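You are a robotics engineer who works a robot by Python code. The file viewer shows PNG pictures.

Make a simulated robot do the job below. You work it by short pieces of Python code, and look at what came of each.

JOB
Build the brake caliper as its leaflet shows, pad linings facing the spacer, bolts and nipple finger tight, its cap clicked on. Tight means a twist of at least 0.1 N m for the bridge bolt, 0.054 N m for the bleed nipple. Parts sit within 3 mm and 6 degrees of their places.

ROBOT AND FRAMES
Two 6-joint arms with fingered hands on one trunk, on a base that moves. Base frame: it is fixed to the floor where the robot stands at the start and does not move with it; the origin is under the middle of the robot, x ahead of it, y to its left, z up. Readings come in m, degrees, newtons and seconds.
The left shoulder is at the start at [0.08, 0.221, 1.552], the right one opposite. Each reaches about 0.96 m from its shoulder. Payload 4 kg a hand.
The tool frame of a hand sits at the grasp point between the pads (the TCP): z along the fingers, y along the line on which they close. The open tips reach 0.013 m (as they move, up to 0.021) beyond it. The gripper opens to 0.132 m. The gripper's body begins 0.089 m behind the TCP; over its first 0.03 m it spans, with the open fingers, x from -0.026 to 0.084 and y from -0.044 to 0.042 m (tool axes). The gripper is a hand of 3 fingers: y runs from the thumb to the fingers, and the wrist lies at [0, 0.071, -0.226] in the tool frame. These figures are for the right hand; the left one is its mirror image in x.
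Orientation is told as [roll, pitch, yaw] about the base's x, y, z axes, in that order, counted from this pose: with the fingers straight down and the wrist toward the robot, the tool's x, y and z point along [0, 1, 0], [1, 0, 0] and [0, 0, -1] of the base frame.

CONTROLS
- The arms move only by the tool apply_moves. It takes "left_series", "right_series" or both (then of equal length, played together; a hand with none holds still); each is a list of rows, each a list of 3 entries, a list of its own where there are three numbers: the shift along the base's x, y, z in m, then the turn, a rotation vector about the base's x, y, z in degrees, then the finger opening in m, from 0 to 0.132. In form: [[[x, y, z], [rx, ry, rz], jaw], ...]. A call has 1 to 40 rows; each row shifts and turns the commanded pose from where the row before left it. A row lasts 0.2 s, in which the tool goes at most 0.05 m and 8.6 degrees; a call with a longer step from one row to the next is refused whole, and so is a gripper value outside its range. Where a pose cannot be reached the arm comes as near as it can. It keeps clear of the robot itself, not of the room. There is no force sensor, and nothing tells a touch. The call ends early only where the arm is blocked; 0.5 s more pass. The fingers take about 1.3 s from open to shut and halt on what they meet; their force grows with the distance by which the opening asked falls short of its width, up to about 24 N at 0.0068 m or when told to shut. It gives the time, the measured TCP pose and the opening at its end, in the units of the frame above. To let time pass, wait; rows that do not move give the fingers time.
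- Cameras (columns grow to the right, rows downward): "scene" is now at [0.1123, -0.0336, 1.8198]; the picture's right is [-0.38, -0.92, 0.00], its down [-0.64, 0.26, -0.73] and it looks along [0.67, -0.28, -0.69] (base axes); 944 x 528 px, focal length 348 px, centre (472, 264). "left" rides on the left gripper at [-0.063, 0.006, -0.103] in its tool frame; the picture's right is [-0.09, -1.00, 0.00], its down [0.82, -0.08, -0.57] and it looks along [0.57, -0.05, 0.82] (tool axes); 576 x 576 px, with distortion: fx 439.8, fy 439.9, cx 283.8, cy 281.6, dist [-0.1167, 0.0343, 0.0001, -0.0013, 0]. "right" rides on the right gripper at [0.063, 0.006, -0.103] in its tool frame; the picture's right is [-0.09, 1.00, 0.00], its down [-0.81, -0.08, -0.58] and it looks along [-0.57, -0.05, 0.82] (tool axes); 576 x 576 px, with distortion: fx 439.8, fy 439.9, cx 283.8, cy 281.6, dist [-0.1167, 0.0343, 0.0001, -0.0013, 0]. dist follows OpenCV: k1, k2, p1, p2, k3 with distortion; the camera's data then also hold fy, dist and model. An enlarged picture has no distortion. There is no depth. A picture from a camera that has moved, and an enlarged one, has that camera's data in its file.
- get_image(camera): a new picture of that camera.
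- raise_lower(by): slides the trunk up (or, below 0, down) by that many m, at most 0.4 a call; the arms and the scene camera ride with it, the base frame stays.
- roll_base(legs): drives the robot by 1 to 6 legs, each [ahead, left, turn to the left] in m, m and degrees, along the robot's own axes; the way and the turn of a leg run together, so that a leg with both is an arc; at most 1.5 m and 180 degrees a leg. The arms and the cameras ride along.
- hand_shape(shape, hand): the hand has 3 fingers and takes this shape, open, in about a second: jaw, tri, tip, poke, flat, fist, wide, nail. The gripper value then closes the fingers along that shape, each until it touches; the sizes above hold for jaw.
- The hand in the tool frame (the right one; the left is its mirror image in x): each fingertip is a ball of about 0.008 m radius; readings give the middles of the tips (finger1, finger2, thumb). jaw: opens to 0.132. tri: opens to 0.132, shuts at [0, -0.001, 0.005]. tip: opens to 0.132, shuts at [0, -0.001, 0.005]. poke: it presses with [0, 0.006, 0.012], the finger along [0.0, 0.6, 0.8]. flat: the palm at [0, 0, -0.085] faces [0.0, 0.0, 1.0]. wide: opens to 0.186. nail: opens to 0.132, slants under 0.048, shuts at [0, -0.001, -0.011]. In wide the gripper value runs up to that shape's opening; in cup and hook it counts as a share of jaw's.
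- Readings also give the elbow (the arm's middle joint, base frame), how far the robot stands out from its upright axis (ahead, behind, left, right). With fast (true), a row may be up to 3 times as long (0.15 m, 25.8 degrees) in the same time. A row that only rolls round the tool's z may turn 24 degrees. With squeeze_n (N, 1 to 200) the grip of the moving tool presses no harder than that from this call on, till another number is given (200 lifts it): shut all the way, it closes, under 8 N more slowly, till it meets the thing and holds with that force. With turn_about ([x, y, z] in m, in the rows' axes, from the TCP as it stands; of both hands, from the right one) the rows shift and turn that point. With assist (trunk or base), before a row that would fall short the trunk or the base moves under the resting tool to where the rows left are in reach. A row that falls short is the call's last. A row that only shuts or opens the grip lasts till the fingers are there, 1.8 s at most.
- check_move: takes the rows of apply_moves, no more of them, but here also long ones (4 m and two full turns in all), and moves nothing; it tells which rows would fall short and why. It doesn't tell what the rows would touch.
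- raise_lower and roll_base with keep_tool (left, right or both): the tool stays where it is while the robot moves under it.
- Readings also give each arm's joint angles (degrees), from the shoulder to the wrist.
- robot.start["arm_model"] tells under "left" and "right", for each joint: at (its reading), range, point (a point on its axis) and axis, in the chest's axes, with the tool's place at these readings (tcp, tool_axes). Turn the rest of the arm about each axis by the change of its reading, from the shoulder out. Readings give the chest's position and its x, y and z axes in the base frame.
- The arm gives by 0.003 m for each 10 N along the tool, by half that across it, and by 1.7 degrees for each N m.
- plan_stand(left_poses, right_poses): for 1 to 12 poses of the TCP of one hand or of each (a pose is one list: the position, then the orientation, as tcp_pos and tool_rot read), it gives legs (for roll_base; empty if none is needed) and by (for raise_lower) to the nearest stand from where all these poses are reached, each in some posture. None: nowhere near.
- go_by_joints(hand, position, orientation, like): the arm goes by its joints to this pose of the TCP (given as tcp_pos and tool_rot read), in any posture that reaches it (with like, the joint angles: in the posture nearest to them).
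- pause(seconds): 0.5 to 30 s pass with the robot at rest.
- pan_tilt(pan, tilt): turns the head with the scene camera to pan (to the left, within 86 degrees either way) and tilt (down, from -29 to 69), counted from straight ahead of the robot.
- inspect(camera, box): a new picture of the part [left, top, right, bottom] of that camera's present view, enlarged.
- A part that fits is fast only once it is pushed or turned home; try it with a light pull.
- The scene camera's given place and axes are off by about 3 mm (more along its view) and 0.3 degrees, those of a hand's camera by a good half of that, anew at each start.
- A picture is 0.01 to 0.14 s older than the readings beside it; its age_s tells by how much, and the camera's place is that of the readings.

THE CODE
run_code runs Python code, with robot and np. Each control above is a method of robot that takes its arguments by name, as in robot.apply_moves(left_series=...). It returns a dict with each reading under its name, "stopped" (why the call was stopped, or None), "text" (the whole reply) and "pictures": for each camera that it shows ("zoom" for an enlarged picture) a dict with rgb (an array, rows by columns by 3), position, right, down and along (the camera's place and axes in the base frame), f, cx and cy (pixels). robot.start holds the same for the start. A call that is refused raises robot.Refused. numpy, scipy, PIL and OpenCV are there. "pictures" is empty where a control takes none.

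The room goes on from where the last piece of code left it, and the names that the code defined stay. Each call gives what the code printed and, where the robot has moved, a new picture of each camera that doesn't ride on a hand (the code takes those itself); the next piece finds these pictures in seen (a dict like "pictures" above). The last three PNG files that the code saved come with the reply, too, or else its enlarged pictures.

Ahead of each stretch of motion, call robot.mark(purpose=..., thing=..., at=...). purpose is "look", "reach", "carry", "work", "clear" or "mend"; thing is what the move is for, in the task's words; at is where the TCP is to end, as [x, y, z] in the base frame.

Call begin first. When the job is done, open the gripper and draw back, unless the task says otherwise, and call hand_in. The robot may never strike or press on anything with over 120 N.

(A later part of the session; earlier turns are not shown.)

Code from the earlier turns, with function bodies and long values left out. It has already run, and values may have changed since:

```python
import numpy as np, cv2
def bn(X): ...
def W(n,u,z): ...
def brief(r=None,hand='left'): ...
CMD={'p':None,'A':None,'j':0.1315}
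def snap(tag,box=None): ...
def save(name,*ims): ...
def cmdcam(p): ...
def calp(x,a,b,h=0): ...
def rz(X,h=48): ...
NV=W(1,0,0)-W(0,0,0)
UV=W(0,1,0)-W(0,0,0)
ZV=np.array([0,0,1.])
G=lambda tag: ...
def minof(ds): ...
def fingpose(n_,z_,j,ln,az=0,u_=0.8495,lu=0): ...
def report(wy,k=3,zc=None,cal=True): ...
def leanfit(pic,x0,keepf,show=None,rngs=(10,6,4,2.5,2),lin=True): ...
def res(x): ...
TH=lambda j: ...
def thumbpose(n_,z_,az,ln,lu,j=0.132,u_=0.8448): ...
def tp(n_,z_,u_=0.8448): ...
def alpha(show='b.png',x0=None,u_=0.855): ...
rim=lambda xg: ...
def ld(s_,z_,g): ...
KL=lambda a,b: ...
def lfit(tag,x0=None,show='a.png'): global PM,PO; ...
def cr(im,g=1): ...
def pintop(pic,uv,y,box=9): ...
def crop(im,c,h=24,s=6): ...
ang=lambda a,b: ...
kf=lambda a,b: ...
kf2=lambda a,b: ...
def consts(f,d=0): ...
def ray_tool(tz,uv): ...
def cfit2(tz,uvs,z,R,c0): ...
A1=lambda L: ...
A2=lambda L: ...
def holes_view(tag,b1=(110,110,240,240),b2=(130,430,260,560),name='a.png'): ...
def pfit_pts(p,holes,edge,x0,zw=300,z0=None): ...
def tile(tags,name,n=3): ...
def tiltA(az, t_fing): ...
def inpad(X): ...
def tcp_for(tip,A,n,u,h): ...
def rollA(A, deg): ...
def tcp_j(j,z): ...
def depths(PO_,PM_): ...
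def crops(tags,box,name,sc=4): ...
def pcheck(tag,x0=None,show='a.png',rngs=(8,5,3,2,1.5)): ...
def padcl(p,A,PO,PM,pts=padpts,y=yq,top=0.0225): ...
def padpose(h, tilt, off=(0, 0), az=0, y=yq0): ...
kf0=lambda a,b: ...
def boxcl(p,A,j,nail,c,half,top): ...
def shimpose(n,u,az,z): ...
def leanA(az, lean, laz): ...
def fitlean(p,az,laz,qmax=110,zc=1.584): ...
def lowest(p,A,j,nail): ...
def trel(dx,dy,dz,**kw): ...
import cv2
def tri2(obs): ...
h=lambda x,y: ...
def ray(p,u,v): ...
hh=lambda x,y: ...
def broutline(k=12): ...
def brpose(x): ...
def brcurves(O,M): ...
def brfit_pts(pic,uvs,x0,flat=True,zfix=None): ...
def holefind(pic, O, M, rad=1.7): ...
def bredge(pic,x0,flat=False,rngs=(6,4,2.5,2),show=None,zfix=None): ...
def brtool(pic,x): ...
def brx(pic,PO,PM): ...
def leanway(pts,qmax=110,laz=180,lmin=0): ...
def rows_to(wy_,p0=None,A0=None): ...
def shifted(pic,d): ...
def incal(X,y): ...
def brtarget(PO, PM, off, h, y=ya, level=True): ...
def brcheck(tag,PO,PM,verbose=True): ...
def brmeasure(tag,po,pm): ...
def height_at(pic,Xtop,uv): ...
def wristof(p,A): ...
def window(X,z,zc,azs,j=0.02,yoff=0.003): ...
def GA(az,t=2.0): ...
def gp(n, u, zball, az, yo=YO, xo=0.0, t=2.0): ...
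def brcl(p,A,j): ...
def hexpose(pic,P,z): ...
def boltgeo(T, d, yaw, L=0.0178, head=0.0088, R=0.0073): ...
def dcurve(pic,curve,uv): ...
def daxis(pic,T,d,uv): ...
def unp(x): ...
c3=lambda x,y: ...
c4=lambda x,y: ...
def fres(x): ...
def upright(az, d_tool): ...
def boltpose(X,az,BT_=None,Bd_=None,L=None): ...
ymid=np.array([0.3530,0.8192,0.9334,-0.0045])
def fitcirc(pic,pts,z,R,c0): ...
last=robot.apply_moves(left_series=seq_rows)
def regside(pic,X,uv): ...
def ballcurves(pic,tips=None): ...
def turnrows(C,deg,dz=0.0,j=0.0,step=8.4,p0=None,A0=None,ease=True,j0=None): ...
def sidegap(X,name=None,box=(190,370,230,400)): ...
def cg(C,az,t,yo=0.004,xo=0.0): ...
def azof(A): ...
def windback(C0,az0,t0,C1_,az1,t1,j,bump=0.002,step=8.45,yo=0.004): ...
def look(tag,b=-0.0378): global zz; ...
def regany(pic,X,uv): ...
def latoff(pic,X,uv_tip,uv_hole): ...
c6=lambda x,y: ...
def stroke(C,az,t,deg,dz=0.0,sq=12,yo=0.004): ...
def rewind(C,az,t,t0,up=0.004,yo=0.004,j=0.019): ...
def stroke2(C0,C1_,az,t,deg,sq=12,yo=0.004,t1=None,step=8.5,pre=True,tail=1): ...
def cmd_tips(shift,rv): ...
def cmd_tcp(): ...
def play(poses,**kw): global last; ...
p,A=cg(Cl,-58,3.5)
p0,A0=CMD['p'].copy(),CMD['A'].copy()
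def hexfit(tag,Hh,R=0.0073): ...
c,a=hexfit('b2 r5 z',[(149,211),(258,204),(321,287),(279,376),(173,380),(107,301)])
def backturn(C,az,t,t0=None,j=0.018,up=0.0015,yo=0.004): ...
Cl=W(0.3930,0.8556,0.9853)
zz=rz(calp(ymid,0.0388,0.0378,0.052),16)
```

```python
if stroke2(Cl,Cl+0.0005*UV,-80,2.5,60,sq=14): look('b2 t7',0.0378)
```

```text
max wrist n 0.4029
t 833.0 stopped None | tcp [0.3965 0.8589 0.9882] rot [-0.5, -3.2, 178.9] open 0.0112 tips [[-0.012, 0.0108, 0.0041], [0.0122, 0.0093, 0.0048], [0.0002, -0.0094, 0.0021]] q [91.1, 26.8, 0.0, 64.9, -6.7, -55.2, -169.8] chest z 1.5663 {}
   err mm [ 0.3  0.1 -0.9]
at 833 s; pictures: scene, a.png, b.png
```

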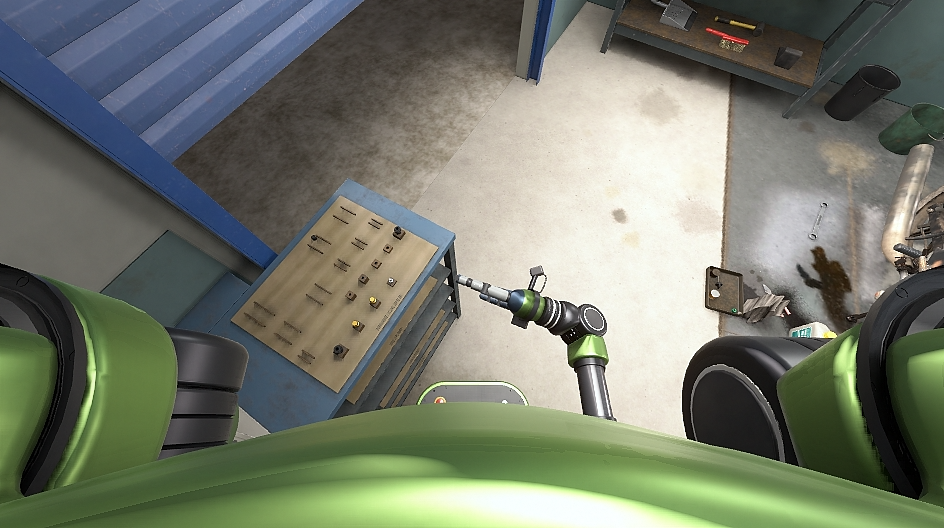

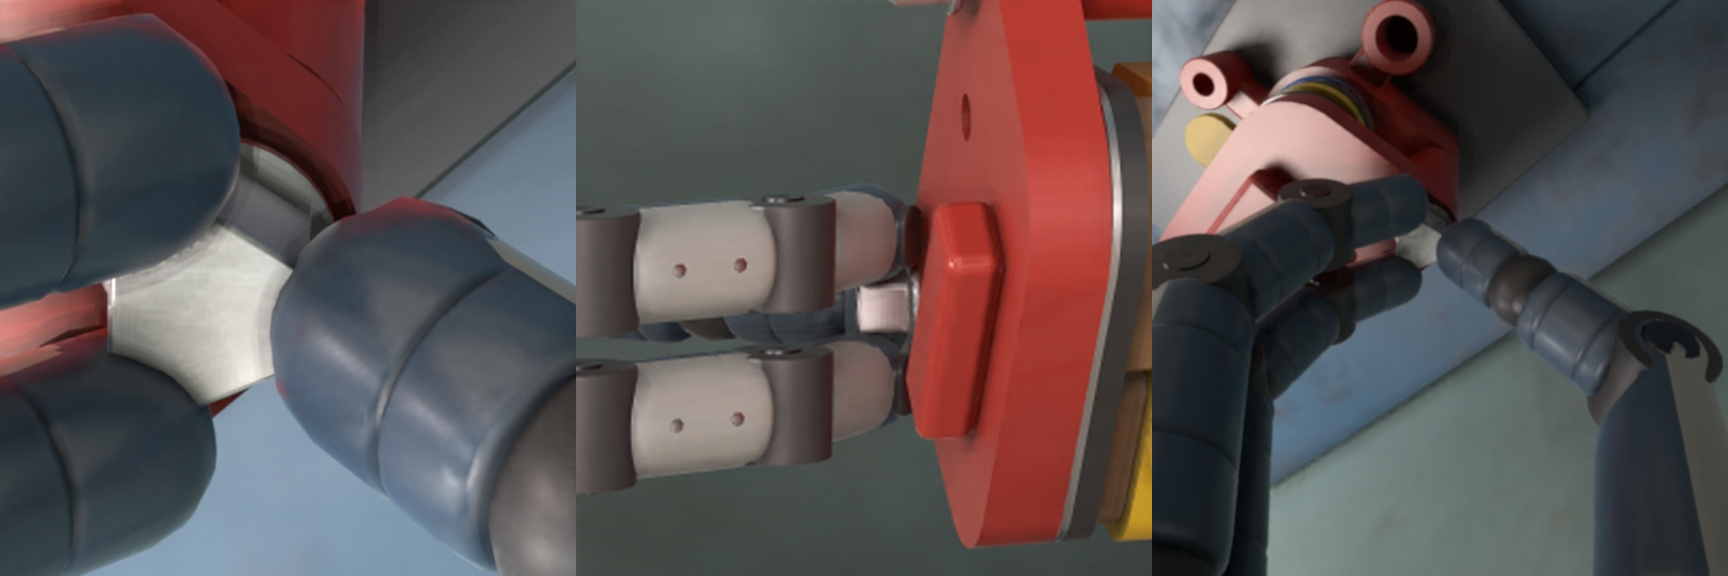

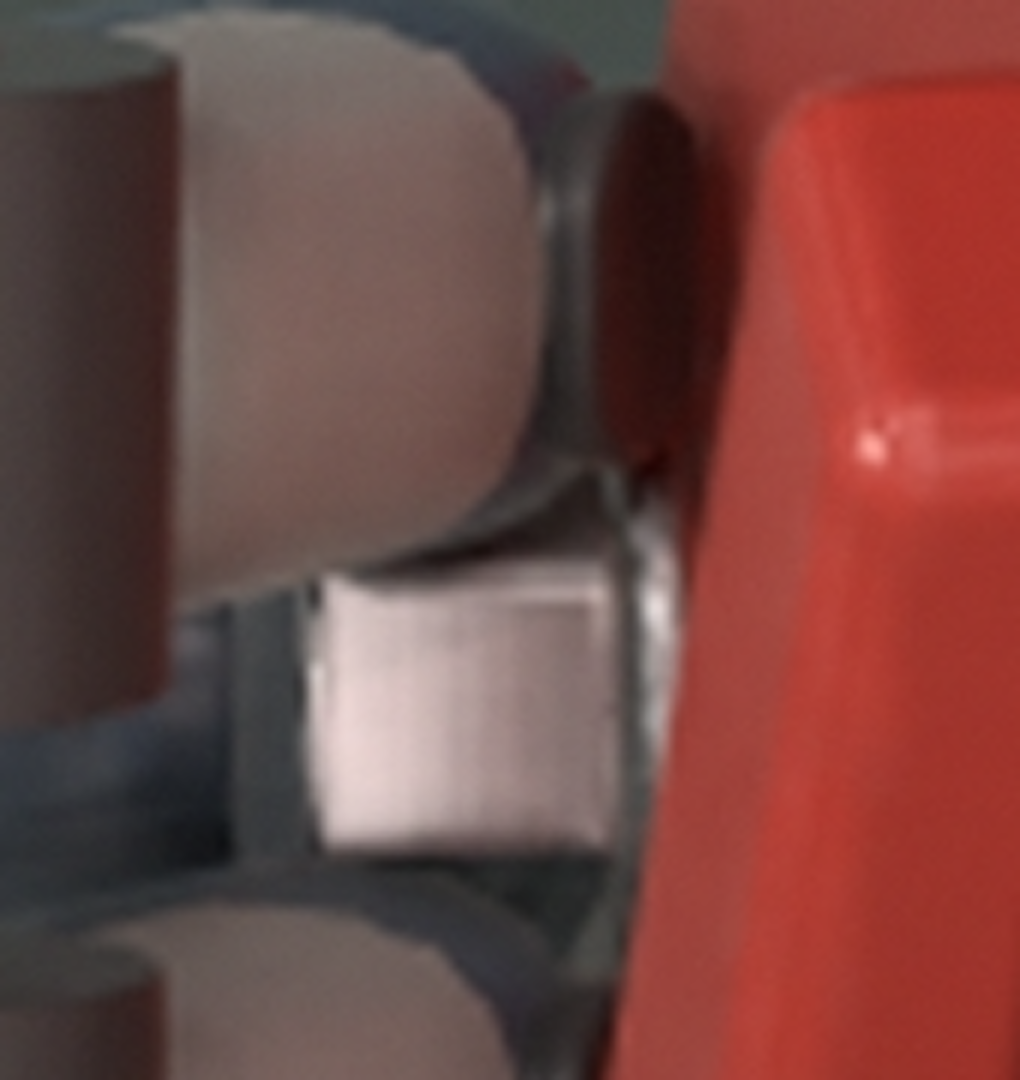

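```python
play(backturn(Cl,-80,2.5))
snap('b2 r7 z',(218,170,358,310)); zz0=rz(calp(ymid,0.0388,0.0378,0.052),16)
if stroke2(Cl,Cl,-80,2.5,30,sq=16): look('b2 t8',0.0378)
save('c.png',G('b2 r7 z')['rgb'],cv2.resize(zz0['rgb'][190:382,230:422],None,fx=3,fy=3,interpolation=cv2.INTER_CUBIC))
```

```text
t 835.8 stopped None | tcp [0.3912 0.8612 0.9888] rot [-0.1, -3.0, -121.1] open 0.0196 tips [[-0.0123, 0.0161, 0.005], [0.012, 0.0166, 0.0052], [-0.0002, -0.0186, 0.0038]] q [87.1, 34.0, 0.0, 53.0, -36.1, -77.1, -102.4] chest z 1.5663 {}
   err mm [-1.   1.5 -0.3]
max wrist n 0.4029
t 838.2 stopped None | tcp [0.3927 0.8595 0.9888] rot [-0.7, -3.1, -151.0] open 0.0122 tips [[-0.012, 0.0079, 0.003], [0.0122, 0.0081, 0.0036], [0.0003, -0.0072, 0.0009]] q [88.5, 29.2, 0.0, 61.0, -26.5, -63.5, -133.0] chest z 1.5663 {}
   err mm [-1.7 -0.  -0.3]
at 838 s; pictures: scene, a.png, b.png, c.png
```

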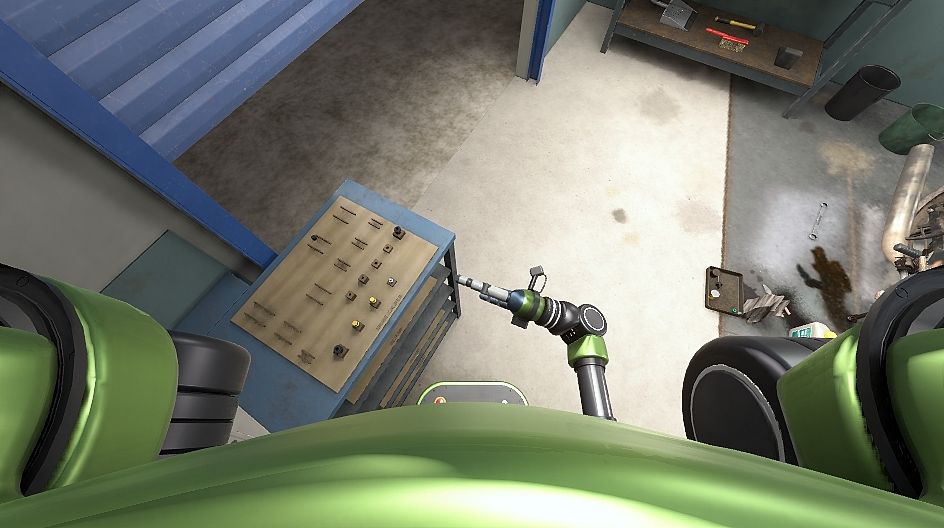

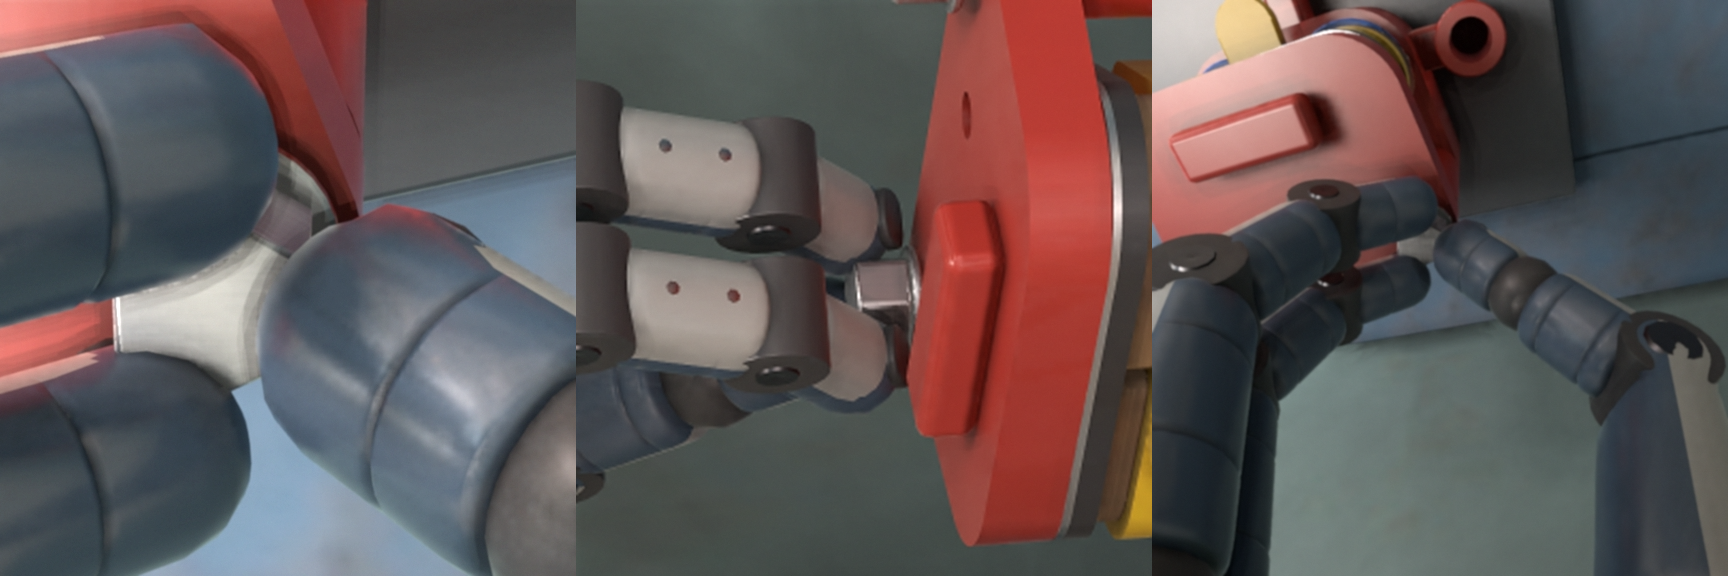

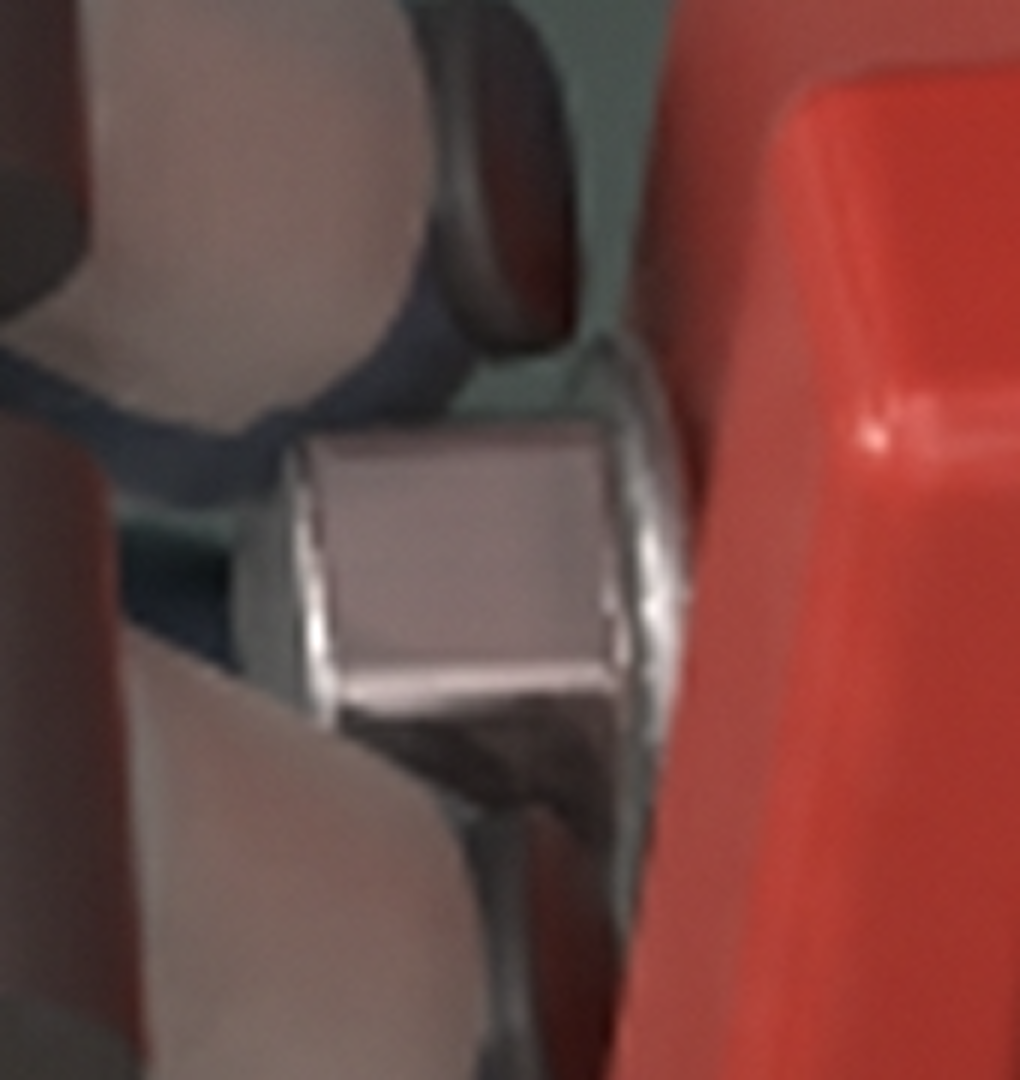

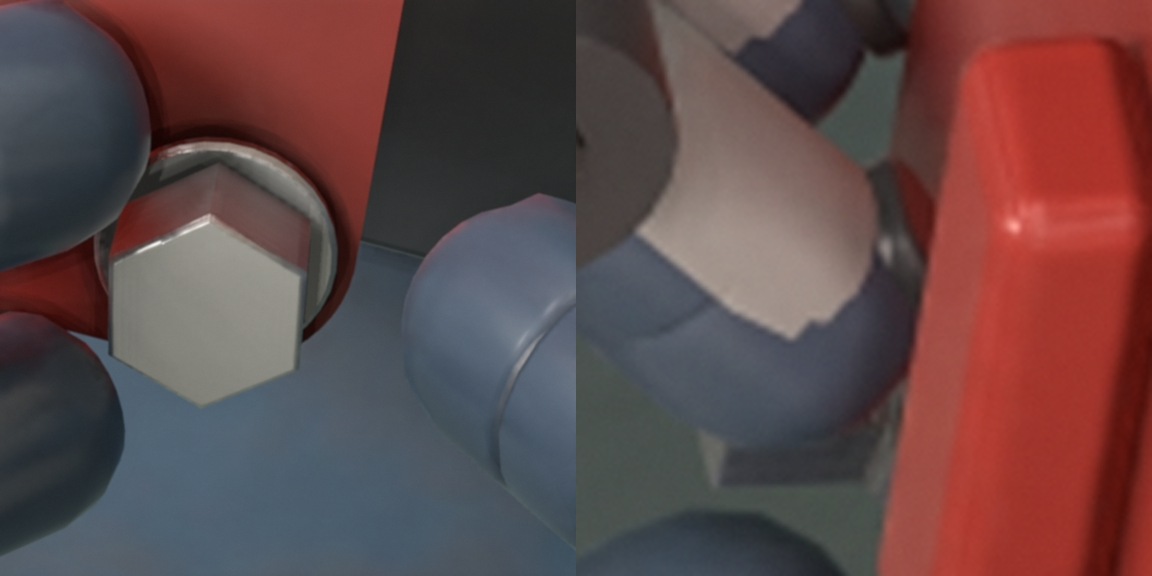

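```python
Cl2=Cl-0.0012*ZV
ps=[cg(Cl2,-110,3.5)+(0.0,)]+[cg(Cl2,az,3.5)+(0.0,) for az in (-114,-120,-126,-132,-137,-140,-140)]
play(ps,squeeze_n=24); look('b2 t9',0.0378)
```

```text
t 840.1 stopped None | tcp [0.3964 0.8592 0.9916] rot [-0.4, -3.8, 179.1] open 0.0081 tips [[-0.012, 0.0073, 0.0031], [0.0116, 0.0065, 0.0029], [-0.0002, -0.0027, -0.0015]] q [91.2, 27.5, 0.0, 64.2, -6.3, -55.9, -169.9] chest z 1.5631 {}
   err mm [0.1 0.9 3.8]
at 840 s; pictures: scene, a.png, b.png
```

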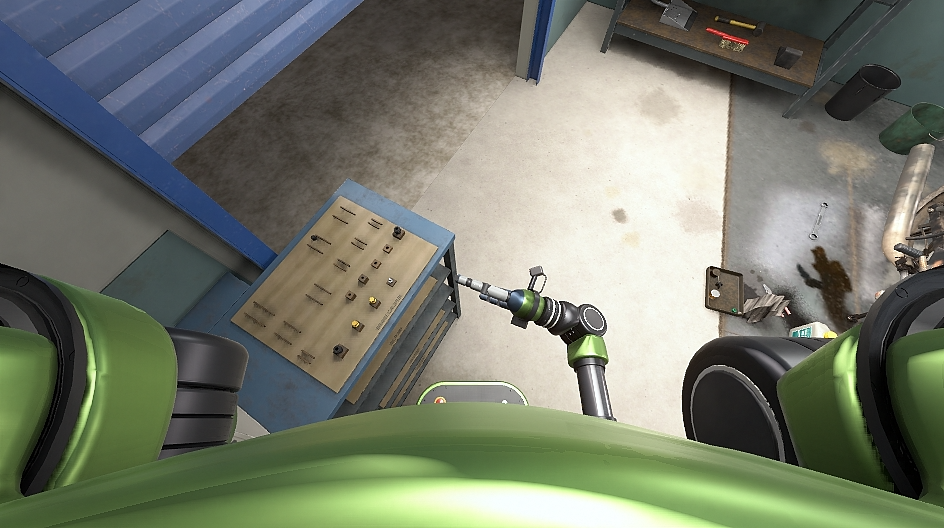

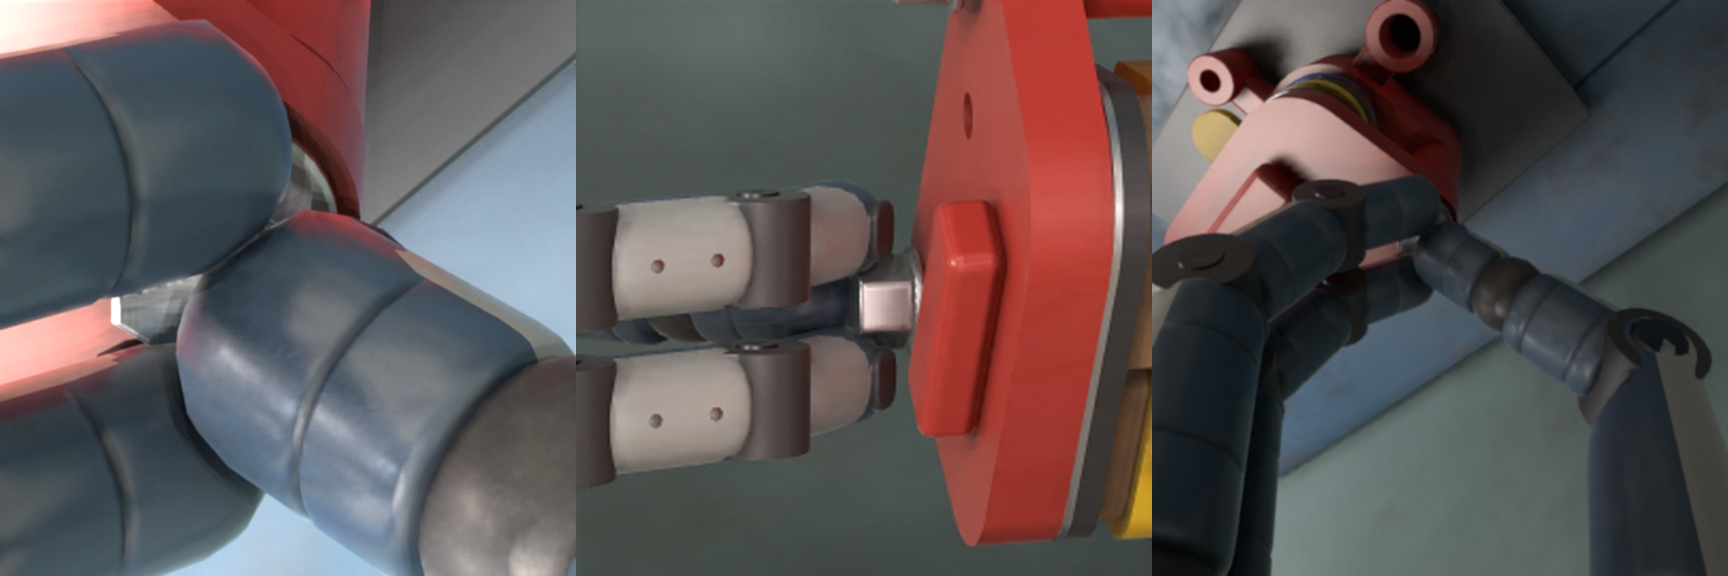

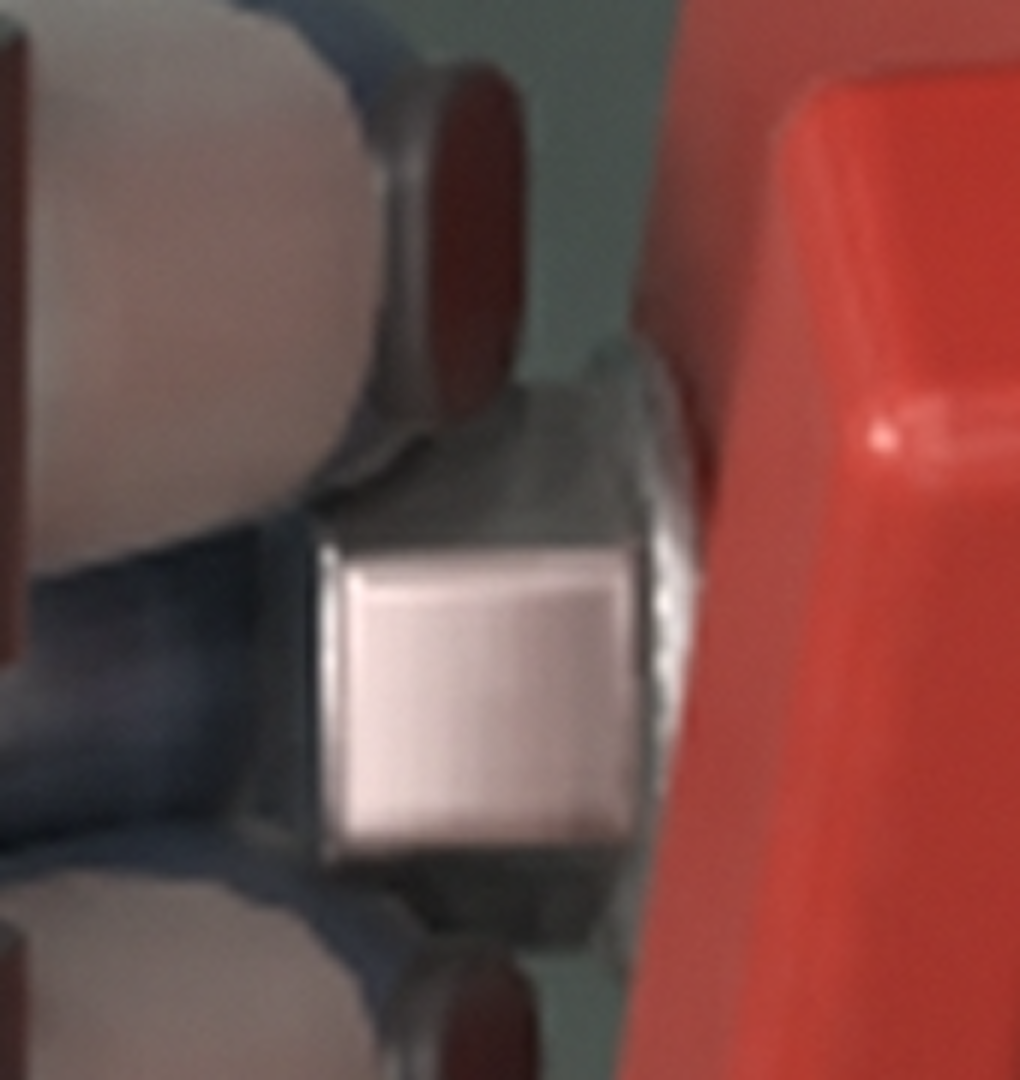

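```python
Cl=W(0.3928,0.8554,0.9850)
p0,A0=CMD['p'].copy(),CMD['A'].copy()
ps=[(p0+0.004*ZV,A0,0.010),(p0+0.005*ZV,A0,0.017)]
for az,z in [(-134,0.9885),(-126,0.988),(-118,0.9875),(-110,0.987),(-103,0.9865),(-101,0.9845),(-101,0.9825),(-101,0.9812),(-101,0.9812)]:
    ps.append(cg(W(0.3928,0.8554,z),az,3.0)+(0.016,))
play(ps,squeeze_n=14); look('b2 r9',0.0378)
```

```text
t 842.6 stopped None | tcp [0.394  0.86   0.9891] rot [-0.3, -3.6, -142.1] open 0.0177 tips [[-0.0115, 0.0156, 0.005], [0.0114, 0.016, 0.0054], [-0.0003, -0.0182, 0.0037]] q [88.0, 30.9, 0.0, 57.9, -30.0, -67.1, -123.1] chest z 1.5632 {}
   err mm [0.4 0.5 4.1]
at 843 s; pictures: scene, a.png, b.png
```

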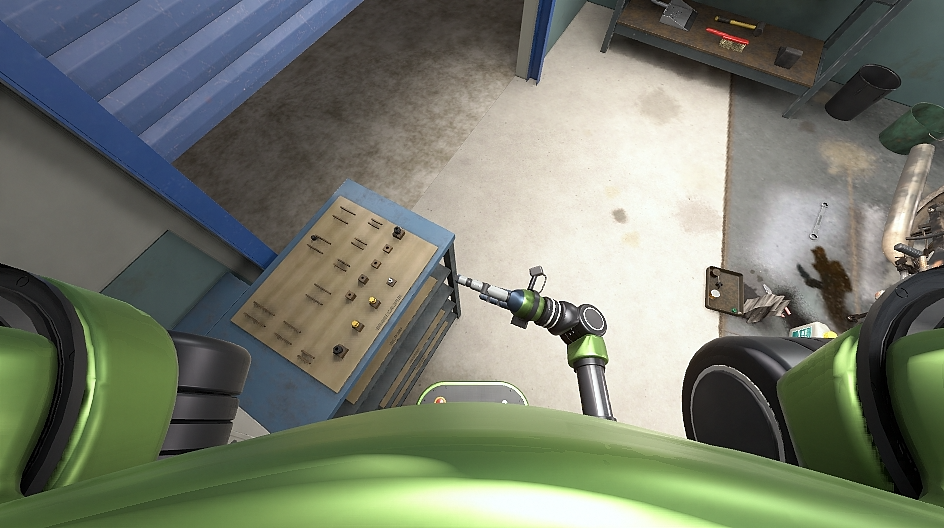

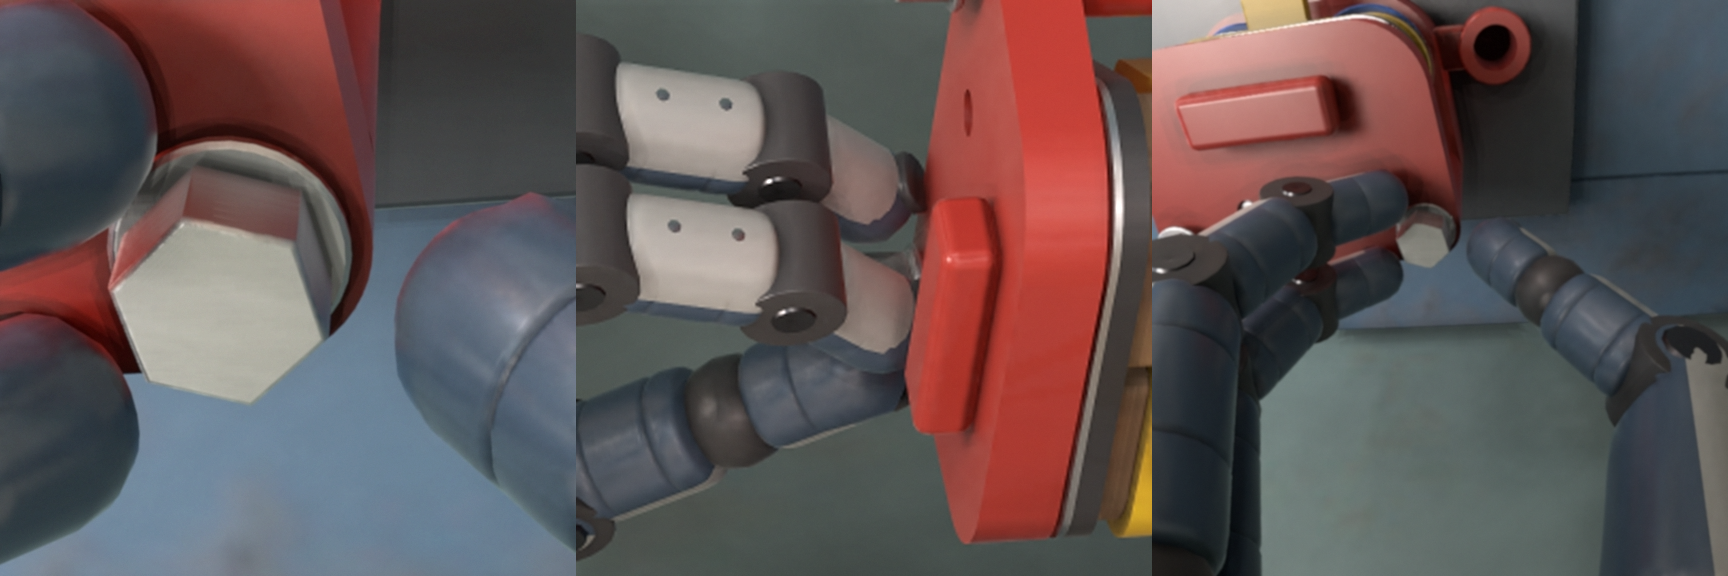

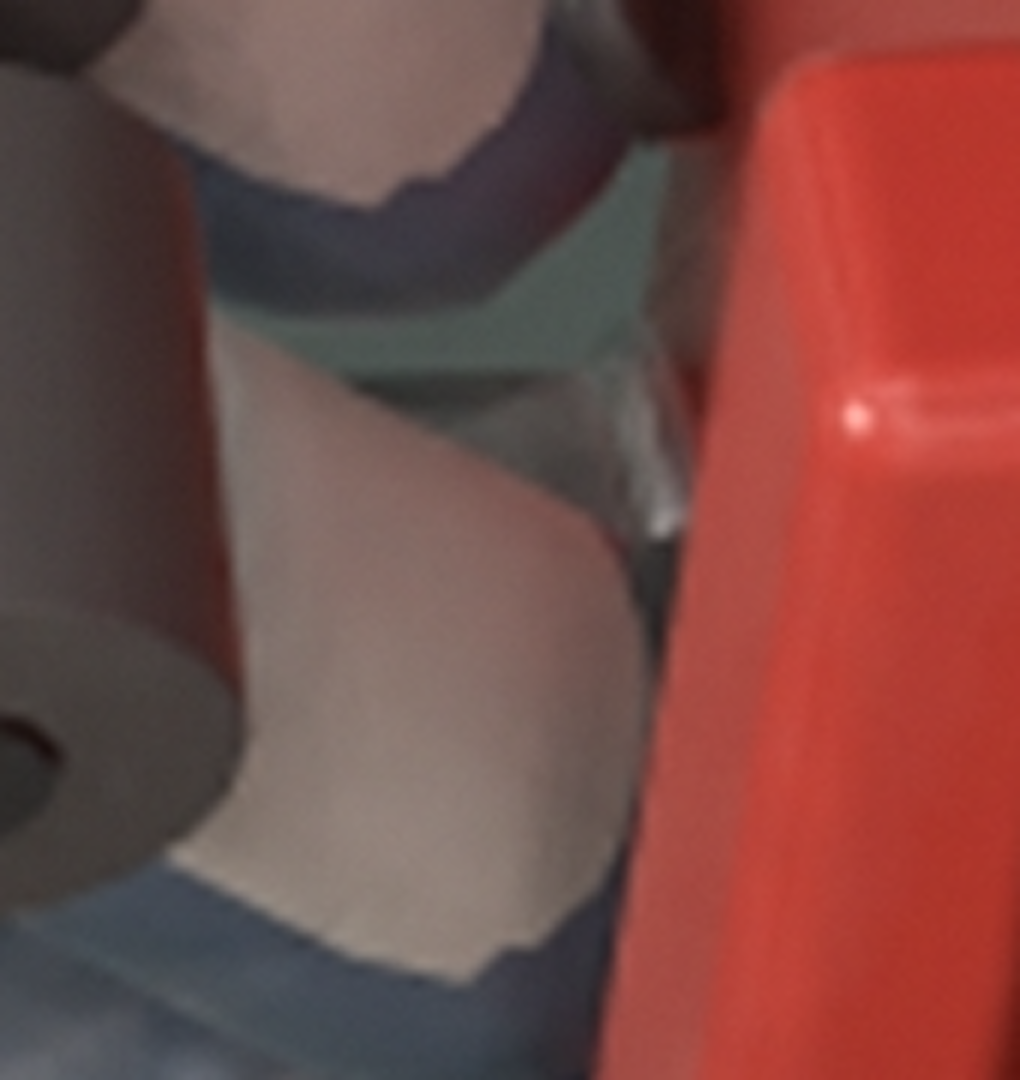

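```python
C0=W(0.3928,0.8554,0.9815); C1_=W(0.3930,0.8562,0.9815)
ps=[cg(C0,-101,3.0)+(0.0,)]*2
for k,az in enumerate((-104,-109,-115,-121,-127,-133,-138,-140,-140)): ps.append(cg(C0+(C1_-C0)*min(1,k/6),az,3.0)+(0.0,))
play(ps,squeeze_n=16); look('b2 t10',0.0378)
```

```text
Traceback (most recent call last):
  File "code535", line 4, in <module>
    play(ps,squeeze_n=16); look('b2 t10',0.0378)
    ~~~~^^^^^^^^^^^^^^^^^
  File "code527", line 4, in play
    last=robot.apply_moves(left_series=rows_to(poses),**kw)
Refused: row 4 steps farther than a row can; nothing moved
at 843 s; pictures: scene
```

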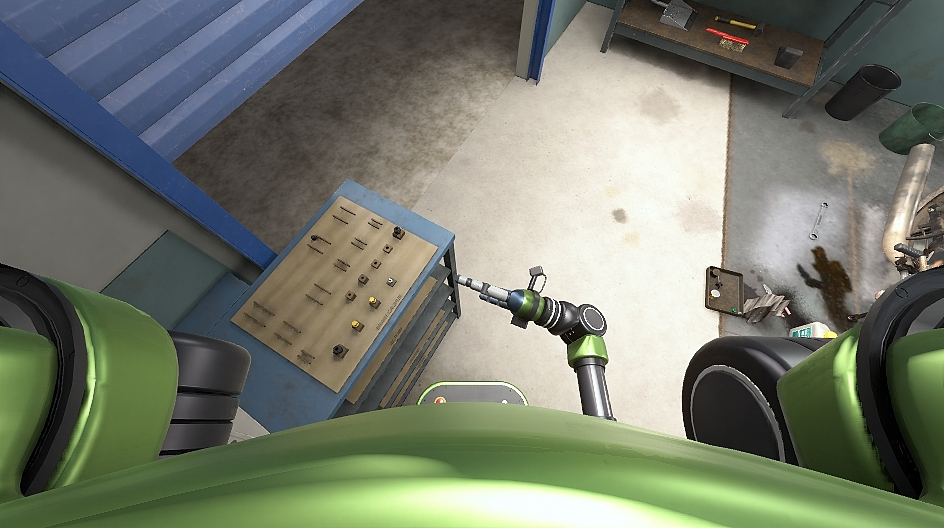

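```python
for r__ in rows_to(ps): print(np.round(r__[0],4),np.round(r__[1],2),r__[2])
print(C0,C1_,bn(CMD['p']))
```

```text
[0.     0.     0.0003] [0. 0. 0.] 0.0
[0. 0. 0.] [0. 0. 0.] 0.0
[ 0.0001 -0.0002  0.    ] [-0.  0. -3.] 0.0
[0.1427 0.0657 0.    ] [ 0. -0. -5.] 0.0
[0.1427 0.0656 0.    ] [-0.  0. -6.] 0.0
[0.1426 0.0656 0.    ] [ 0. -0. -6.] 0.0
[0.1426 0.0655 0.    ] [-0.  0. -6.] 0.0
[0.1426 0.0655 0.    ] [ 0.  0. -6.] 0.0
[0.1425 0.0656 0.    ] [-0. -0. -5.] 0.0
[ 0.     -0.0001  0.    ] [ 0.  0. -2.] 0.0
[0. 0. 0.] [0. 0. 0.] 0.0
[1.2461 0.0091 0.9815] [2.101  0.405  0.9815] [0.0008 0.0041 0.985 ]
at 843 s; pictures: none, as the robot has not moved
```

```python
C0=np.array(C0)-0.3928*NV-0.8554*UV; C0[2]=0.0
print(C0,bn(CMD['p']),W(0.3655,0.8163,0.9612),bn(np.array([0.8679,-0.3192,0.9272])))
import types,dis
mine='h g r s T d c a e p A X ps wy zz zs lat LAT PT BH BOL BO BT Bd BL RB YO C0 C1 C2 Cb Cl Am pm tip feat ya p1 p0 A0 look play stroke window gp GA cg upright incal shifted tri2 hexpose z im o k q t b u_ ck piv Rz pn An pu O_ M_ x0 xb xc zt zb tc ga gc mod Hh Hl H1 H2 q1 q2 ql qz qs qh gz gf gl g1 y1 yh d1 d2 ch cb pg Ag ph Ah Oh T0 Tt dS side sce obs cur c3 c4 c6 unp fres az az0 wb pts rr rn pr wr'.split()
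def gl_names(co):
    out={i.argval for i in dis.get_instructions(co) if i.opname in('LOAD_GLOBAL','LOAD_NAME')}
    for c_ in co.co_consts:
        if isinstance(c_,types.CodeType): out|=gl_names(c_)
    return out
for nm_,f_ in list(globals().items()):
    if isinstance(f_,types.FunctionType) and f_.__code__.co_filename.startswith('code'):
        try: num=int(f_.__code__.co_filename[4:])
        except: continue
        if num<440:
            hit=gl_names(f_.__code__)&set(mine)
            if hit: print(nm_,num,sorted(hit),end=' | ')
```

```text
[ 0.3919 -0.3862  0.    ] [0.3936 0.8595 0.985 ] [ 1.1999 -0.0029  0.9612] [0.3185 0.3601 0.9272]
bn 8 ['C0'] | W 9 ['C0'] | res 302 ['obs'] | m2 91 ['q'] | rcal 60 ['shifted'] | at 238 ['A', 'c'] | TT 169 ['T'] | Ains 198 ['upright'] | state 199 ['T', 'y1'] | state2 200 ['T'] | ld 318 ['A'] |
at 843 s; pictures: none, as the robot has not moved
```

```python
Ca=W(0.3928,0.8554,0.9815); Cz=W(0.3930,0.8562,0.9815)
ps=[cg(Ca,-101,3.0)+(0.0,)]*2
for k,az in enumerate((-104,-109,-115,-121,-127,-133,-138,-140,-140)): ps.append(cg(Ca+(Cz-Ca)*min(1,k/6),az,3.0)+(0.0,))
def play(poses,maxstep=0.05,**kw):
    global last
    rows=rows_to(poses)
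    assert max(np.linalg.norm(r_[0]) for r_ in rows)<=maxstep, 'step too long'
    last=robot.apply_moves(left_series=rows,**kw)
    CMD['p'],CMD['A'],CMD['j']=poses[-1]
    brief()
    if any('out of reach' in k_ or 'blocked' in k_ for k_ in last) or last['stopped']:
        print('!! ended early; resync needed'); return False
    print('   err mm',np.round((bn(np.array(last['left_tcp_pos']))-bn(CMD['p']))*1000,1)); return True
play(ps,maxstep=0.004,squeeze_n=16); look('b2 t10',0.0378)
```

```text
t 845.5 stopped None | tcp [0.3966 0.8588 0.9871] rot [-0.5, -4.0, 179.0] open 0.0057 tips [[-0.0121, 0.0107, 0.0037], [0.0119, 0.0023, 0.0031], [0.0001, -0.0105, 0.0029]] q [91.1, 27.6, 0.0, 63.3, -6.5, -55.3, -169.6] chest z 1.5662 {}
   err mm [ 0.4 -0.1  1.8]
at 846 s; pictures: scene, a.png, b.png
```

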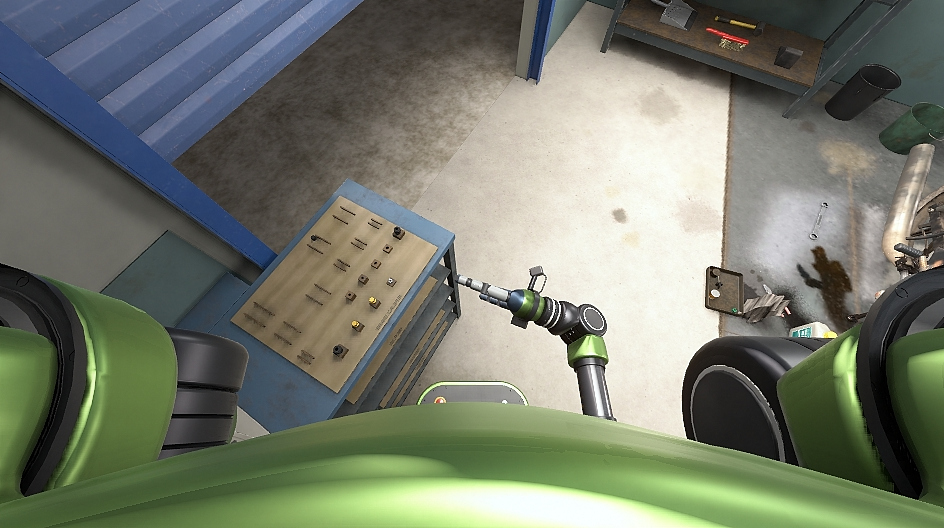

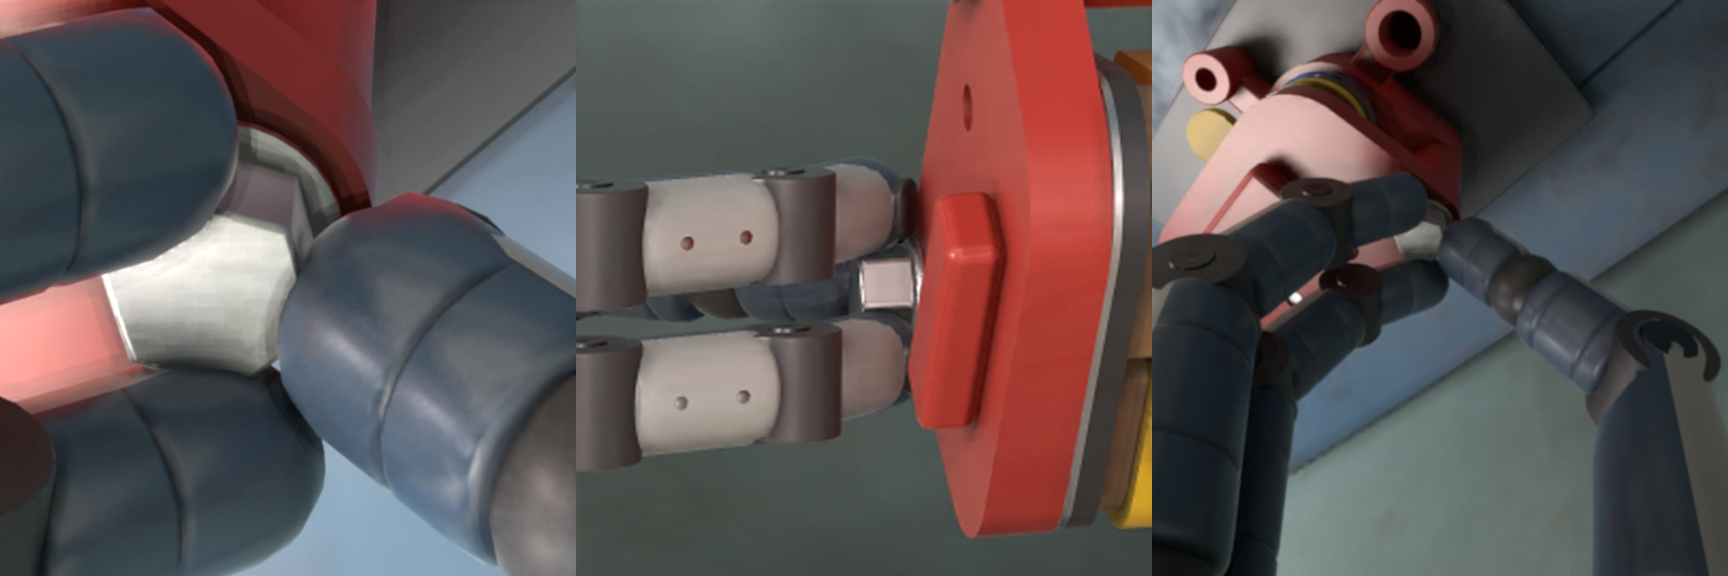

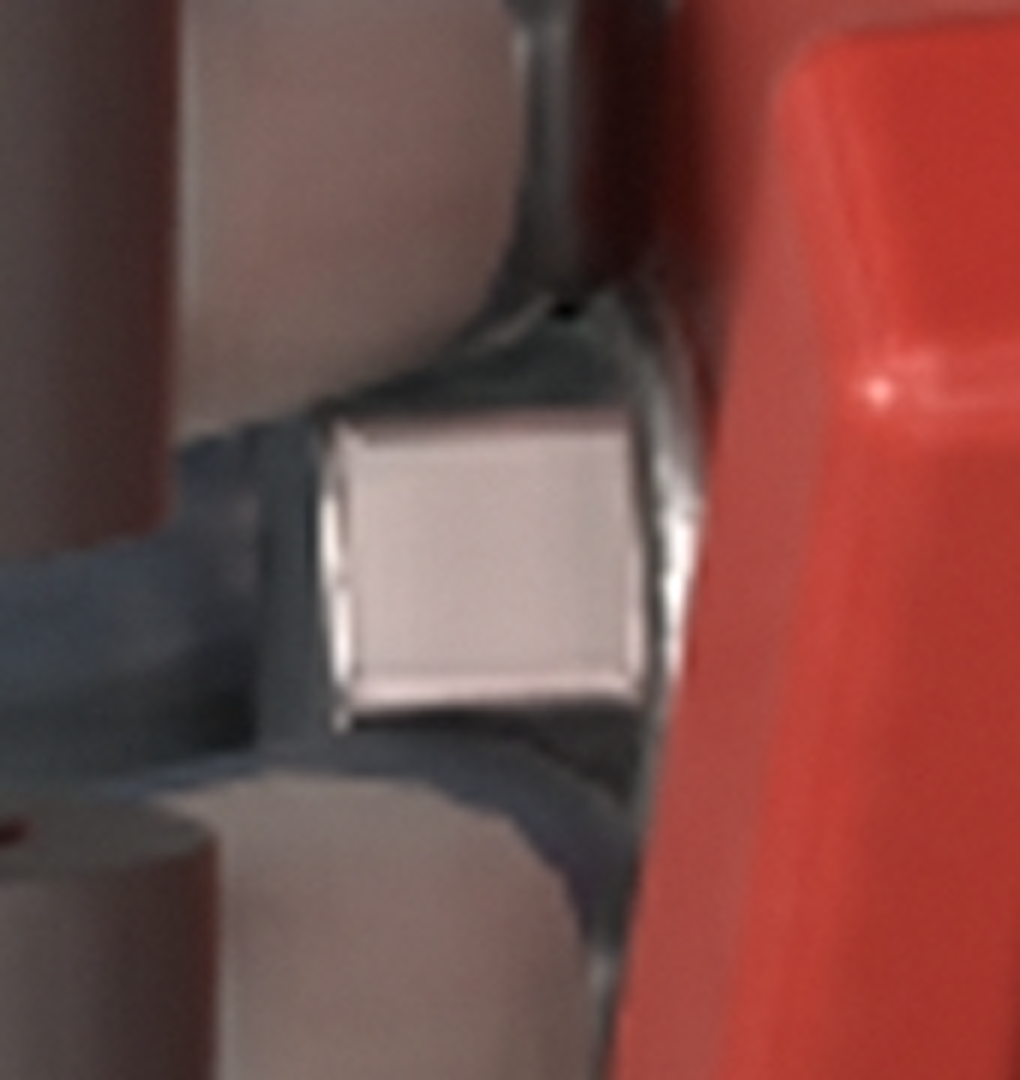

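```python
def pinstroke(Ca,Cz,az1,az2,t=3.0,over=0.0035,sq=16,lift=0.0025,yo=0.004,j=0.016):
    # Ca: chuck centre with the nails just on the surface
    p0,A0=CMD['p'].copy(),CMD['A'].copy(); az0=azof(A0)
    while az0>az1: az0-=360
    while az1-az0>360: az0+=360
    Cn=p0+A0@np.array([0,yo,0.004]); up=(Ca[2]+lift)-Cn[2]
    ps=[(p0+0.5*up*ZV,A0,0.011),(p0+up*ZV,A0,j+0.001)]
    m=max(1,int(np.ceil((az1-az0)/8.2)))
    for k in range(1,m+1): ps.append(cg(Cn+up*ZV+(Ca+lift*ZV-Cn-up*ZV)*k/m,az0+(az1-az0)*k/m,t,yo=yo)+(j,))
    for z in (0.0,-over*0.6,-over): ps.append(cg(Ca+z*ZV,az1,t,yo=yo)+(j,))
    ps+=[cg(Ca-over*ZV,az1,t,yo=yo)+(0.0,)]*2
    m=int(np.ceil((az1-az2)/6.0))+1; w=np.ones(m); w[0]=w[-1]=0.5
    for u_ in np.cumsum(w)/w.sum(): ps.append(cg(Ca+(Cz-Ca)*u_-over*ZV,az1+(az2-az1)*u_,t,yo=yo)+(0.0,))
    ps.append(ps[-1])
    ck=robot.check_move(left_series=rows_to(ps))['text']
    if not ck.startswith('every'): print(ck[:500]); return False
    return play(ps,maxstep=0.008,squeeze_n=sq)
Ca=W(0.3928,0.8556,0.9850); Cz=W(0.3930,0.8564,0.9850)
if pinstroke(Ca,Cz,-98,-140): look('b2 t11',0.0378)
```

```text
t 850.5 stopped None | tcp [0.3973 0.8584 0.987 ] rot [-0.1, -3.5, 179.3] open 0.0072 tips [[-0.0122, 0.0101, 0.0031], [0.0121, 0.0077, 0.0038], [-0.0001, -0.0087, 0.0018]] q [91.2, 27.3, 0.0, 63.7, -6.4, -55.1, -169.4] chest z 1.5662 {}
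   err mm [ 1.1 -0.7  1.7]
at 851 s; pictures: scene, a.png, b.png
```

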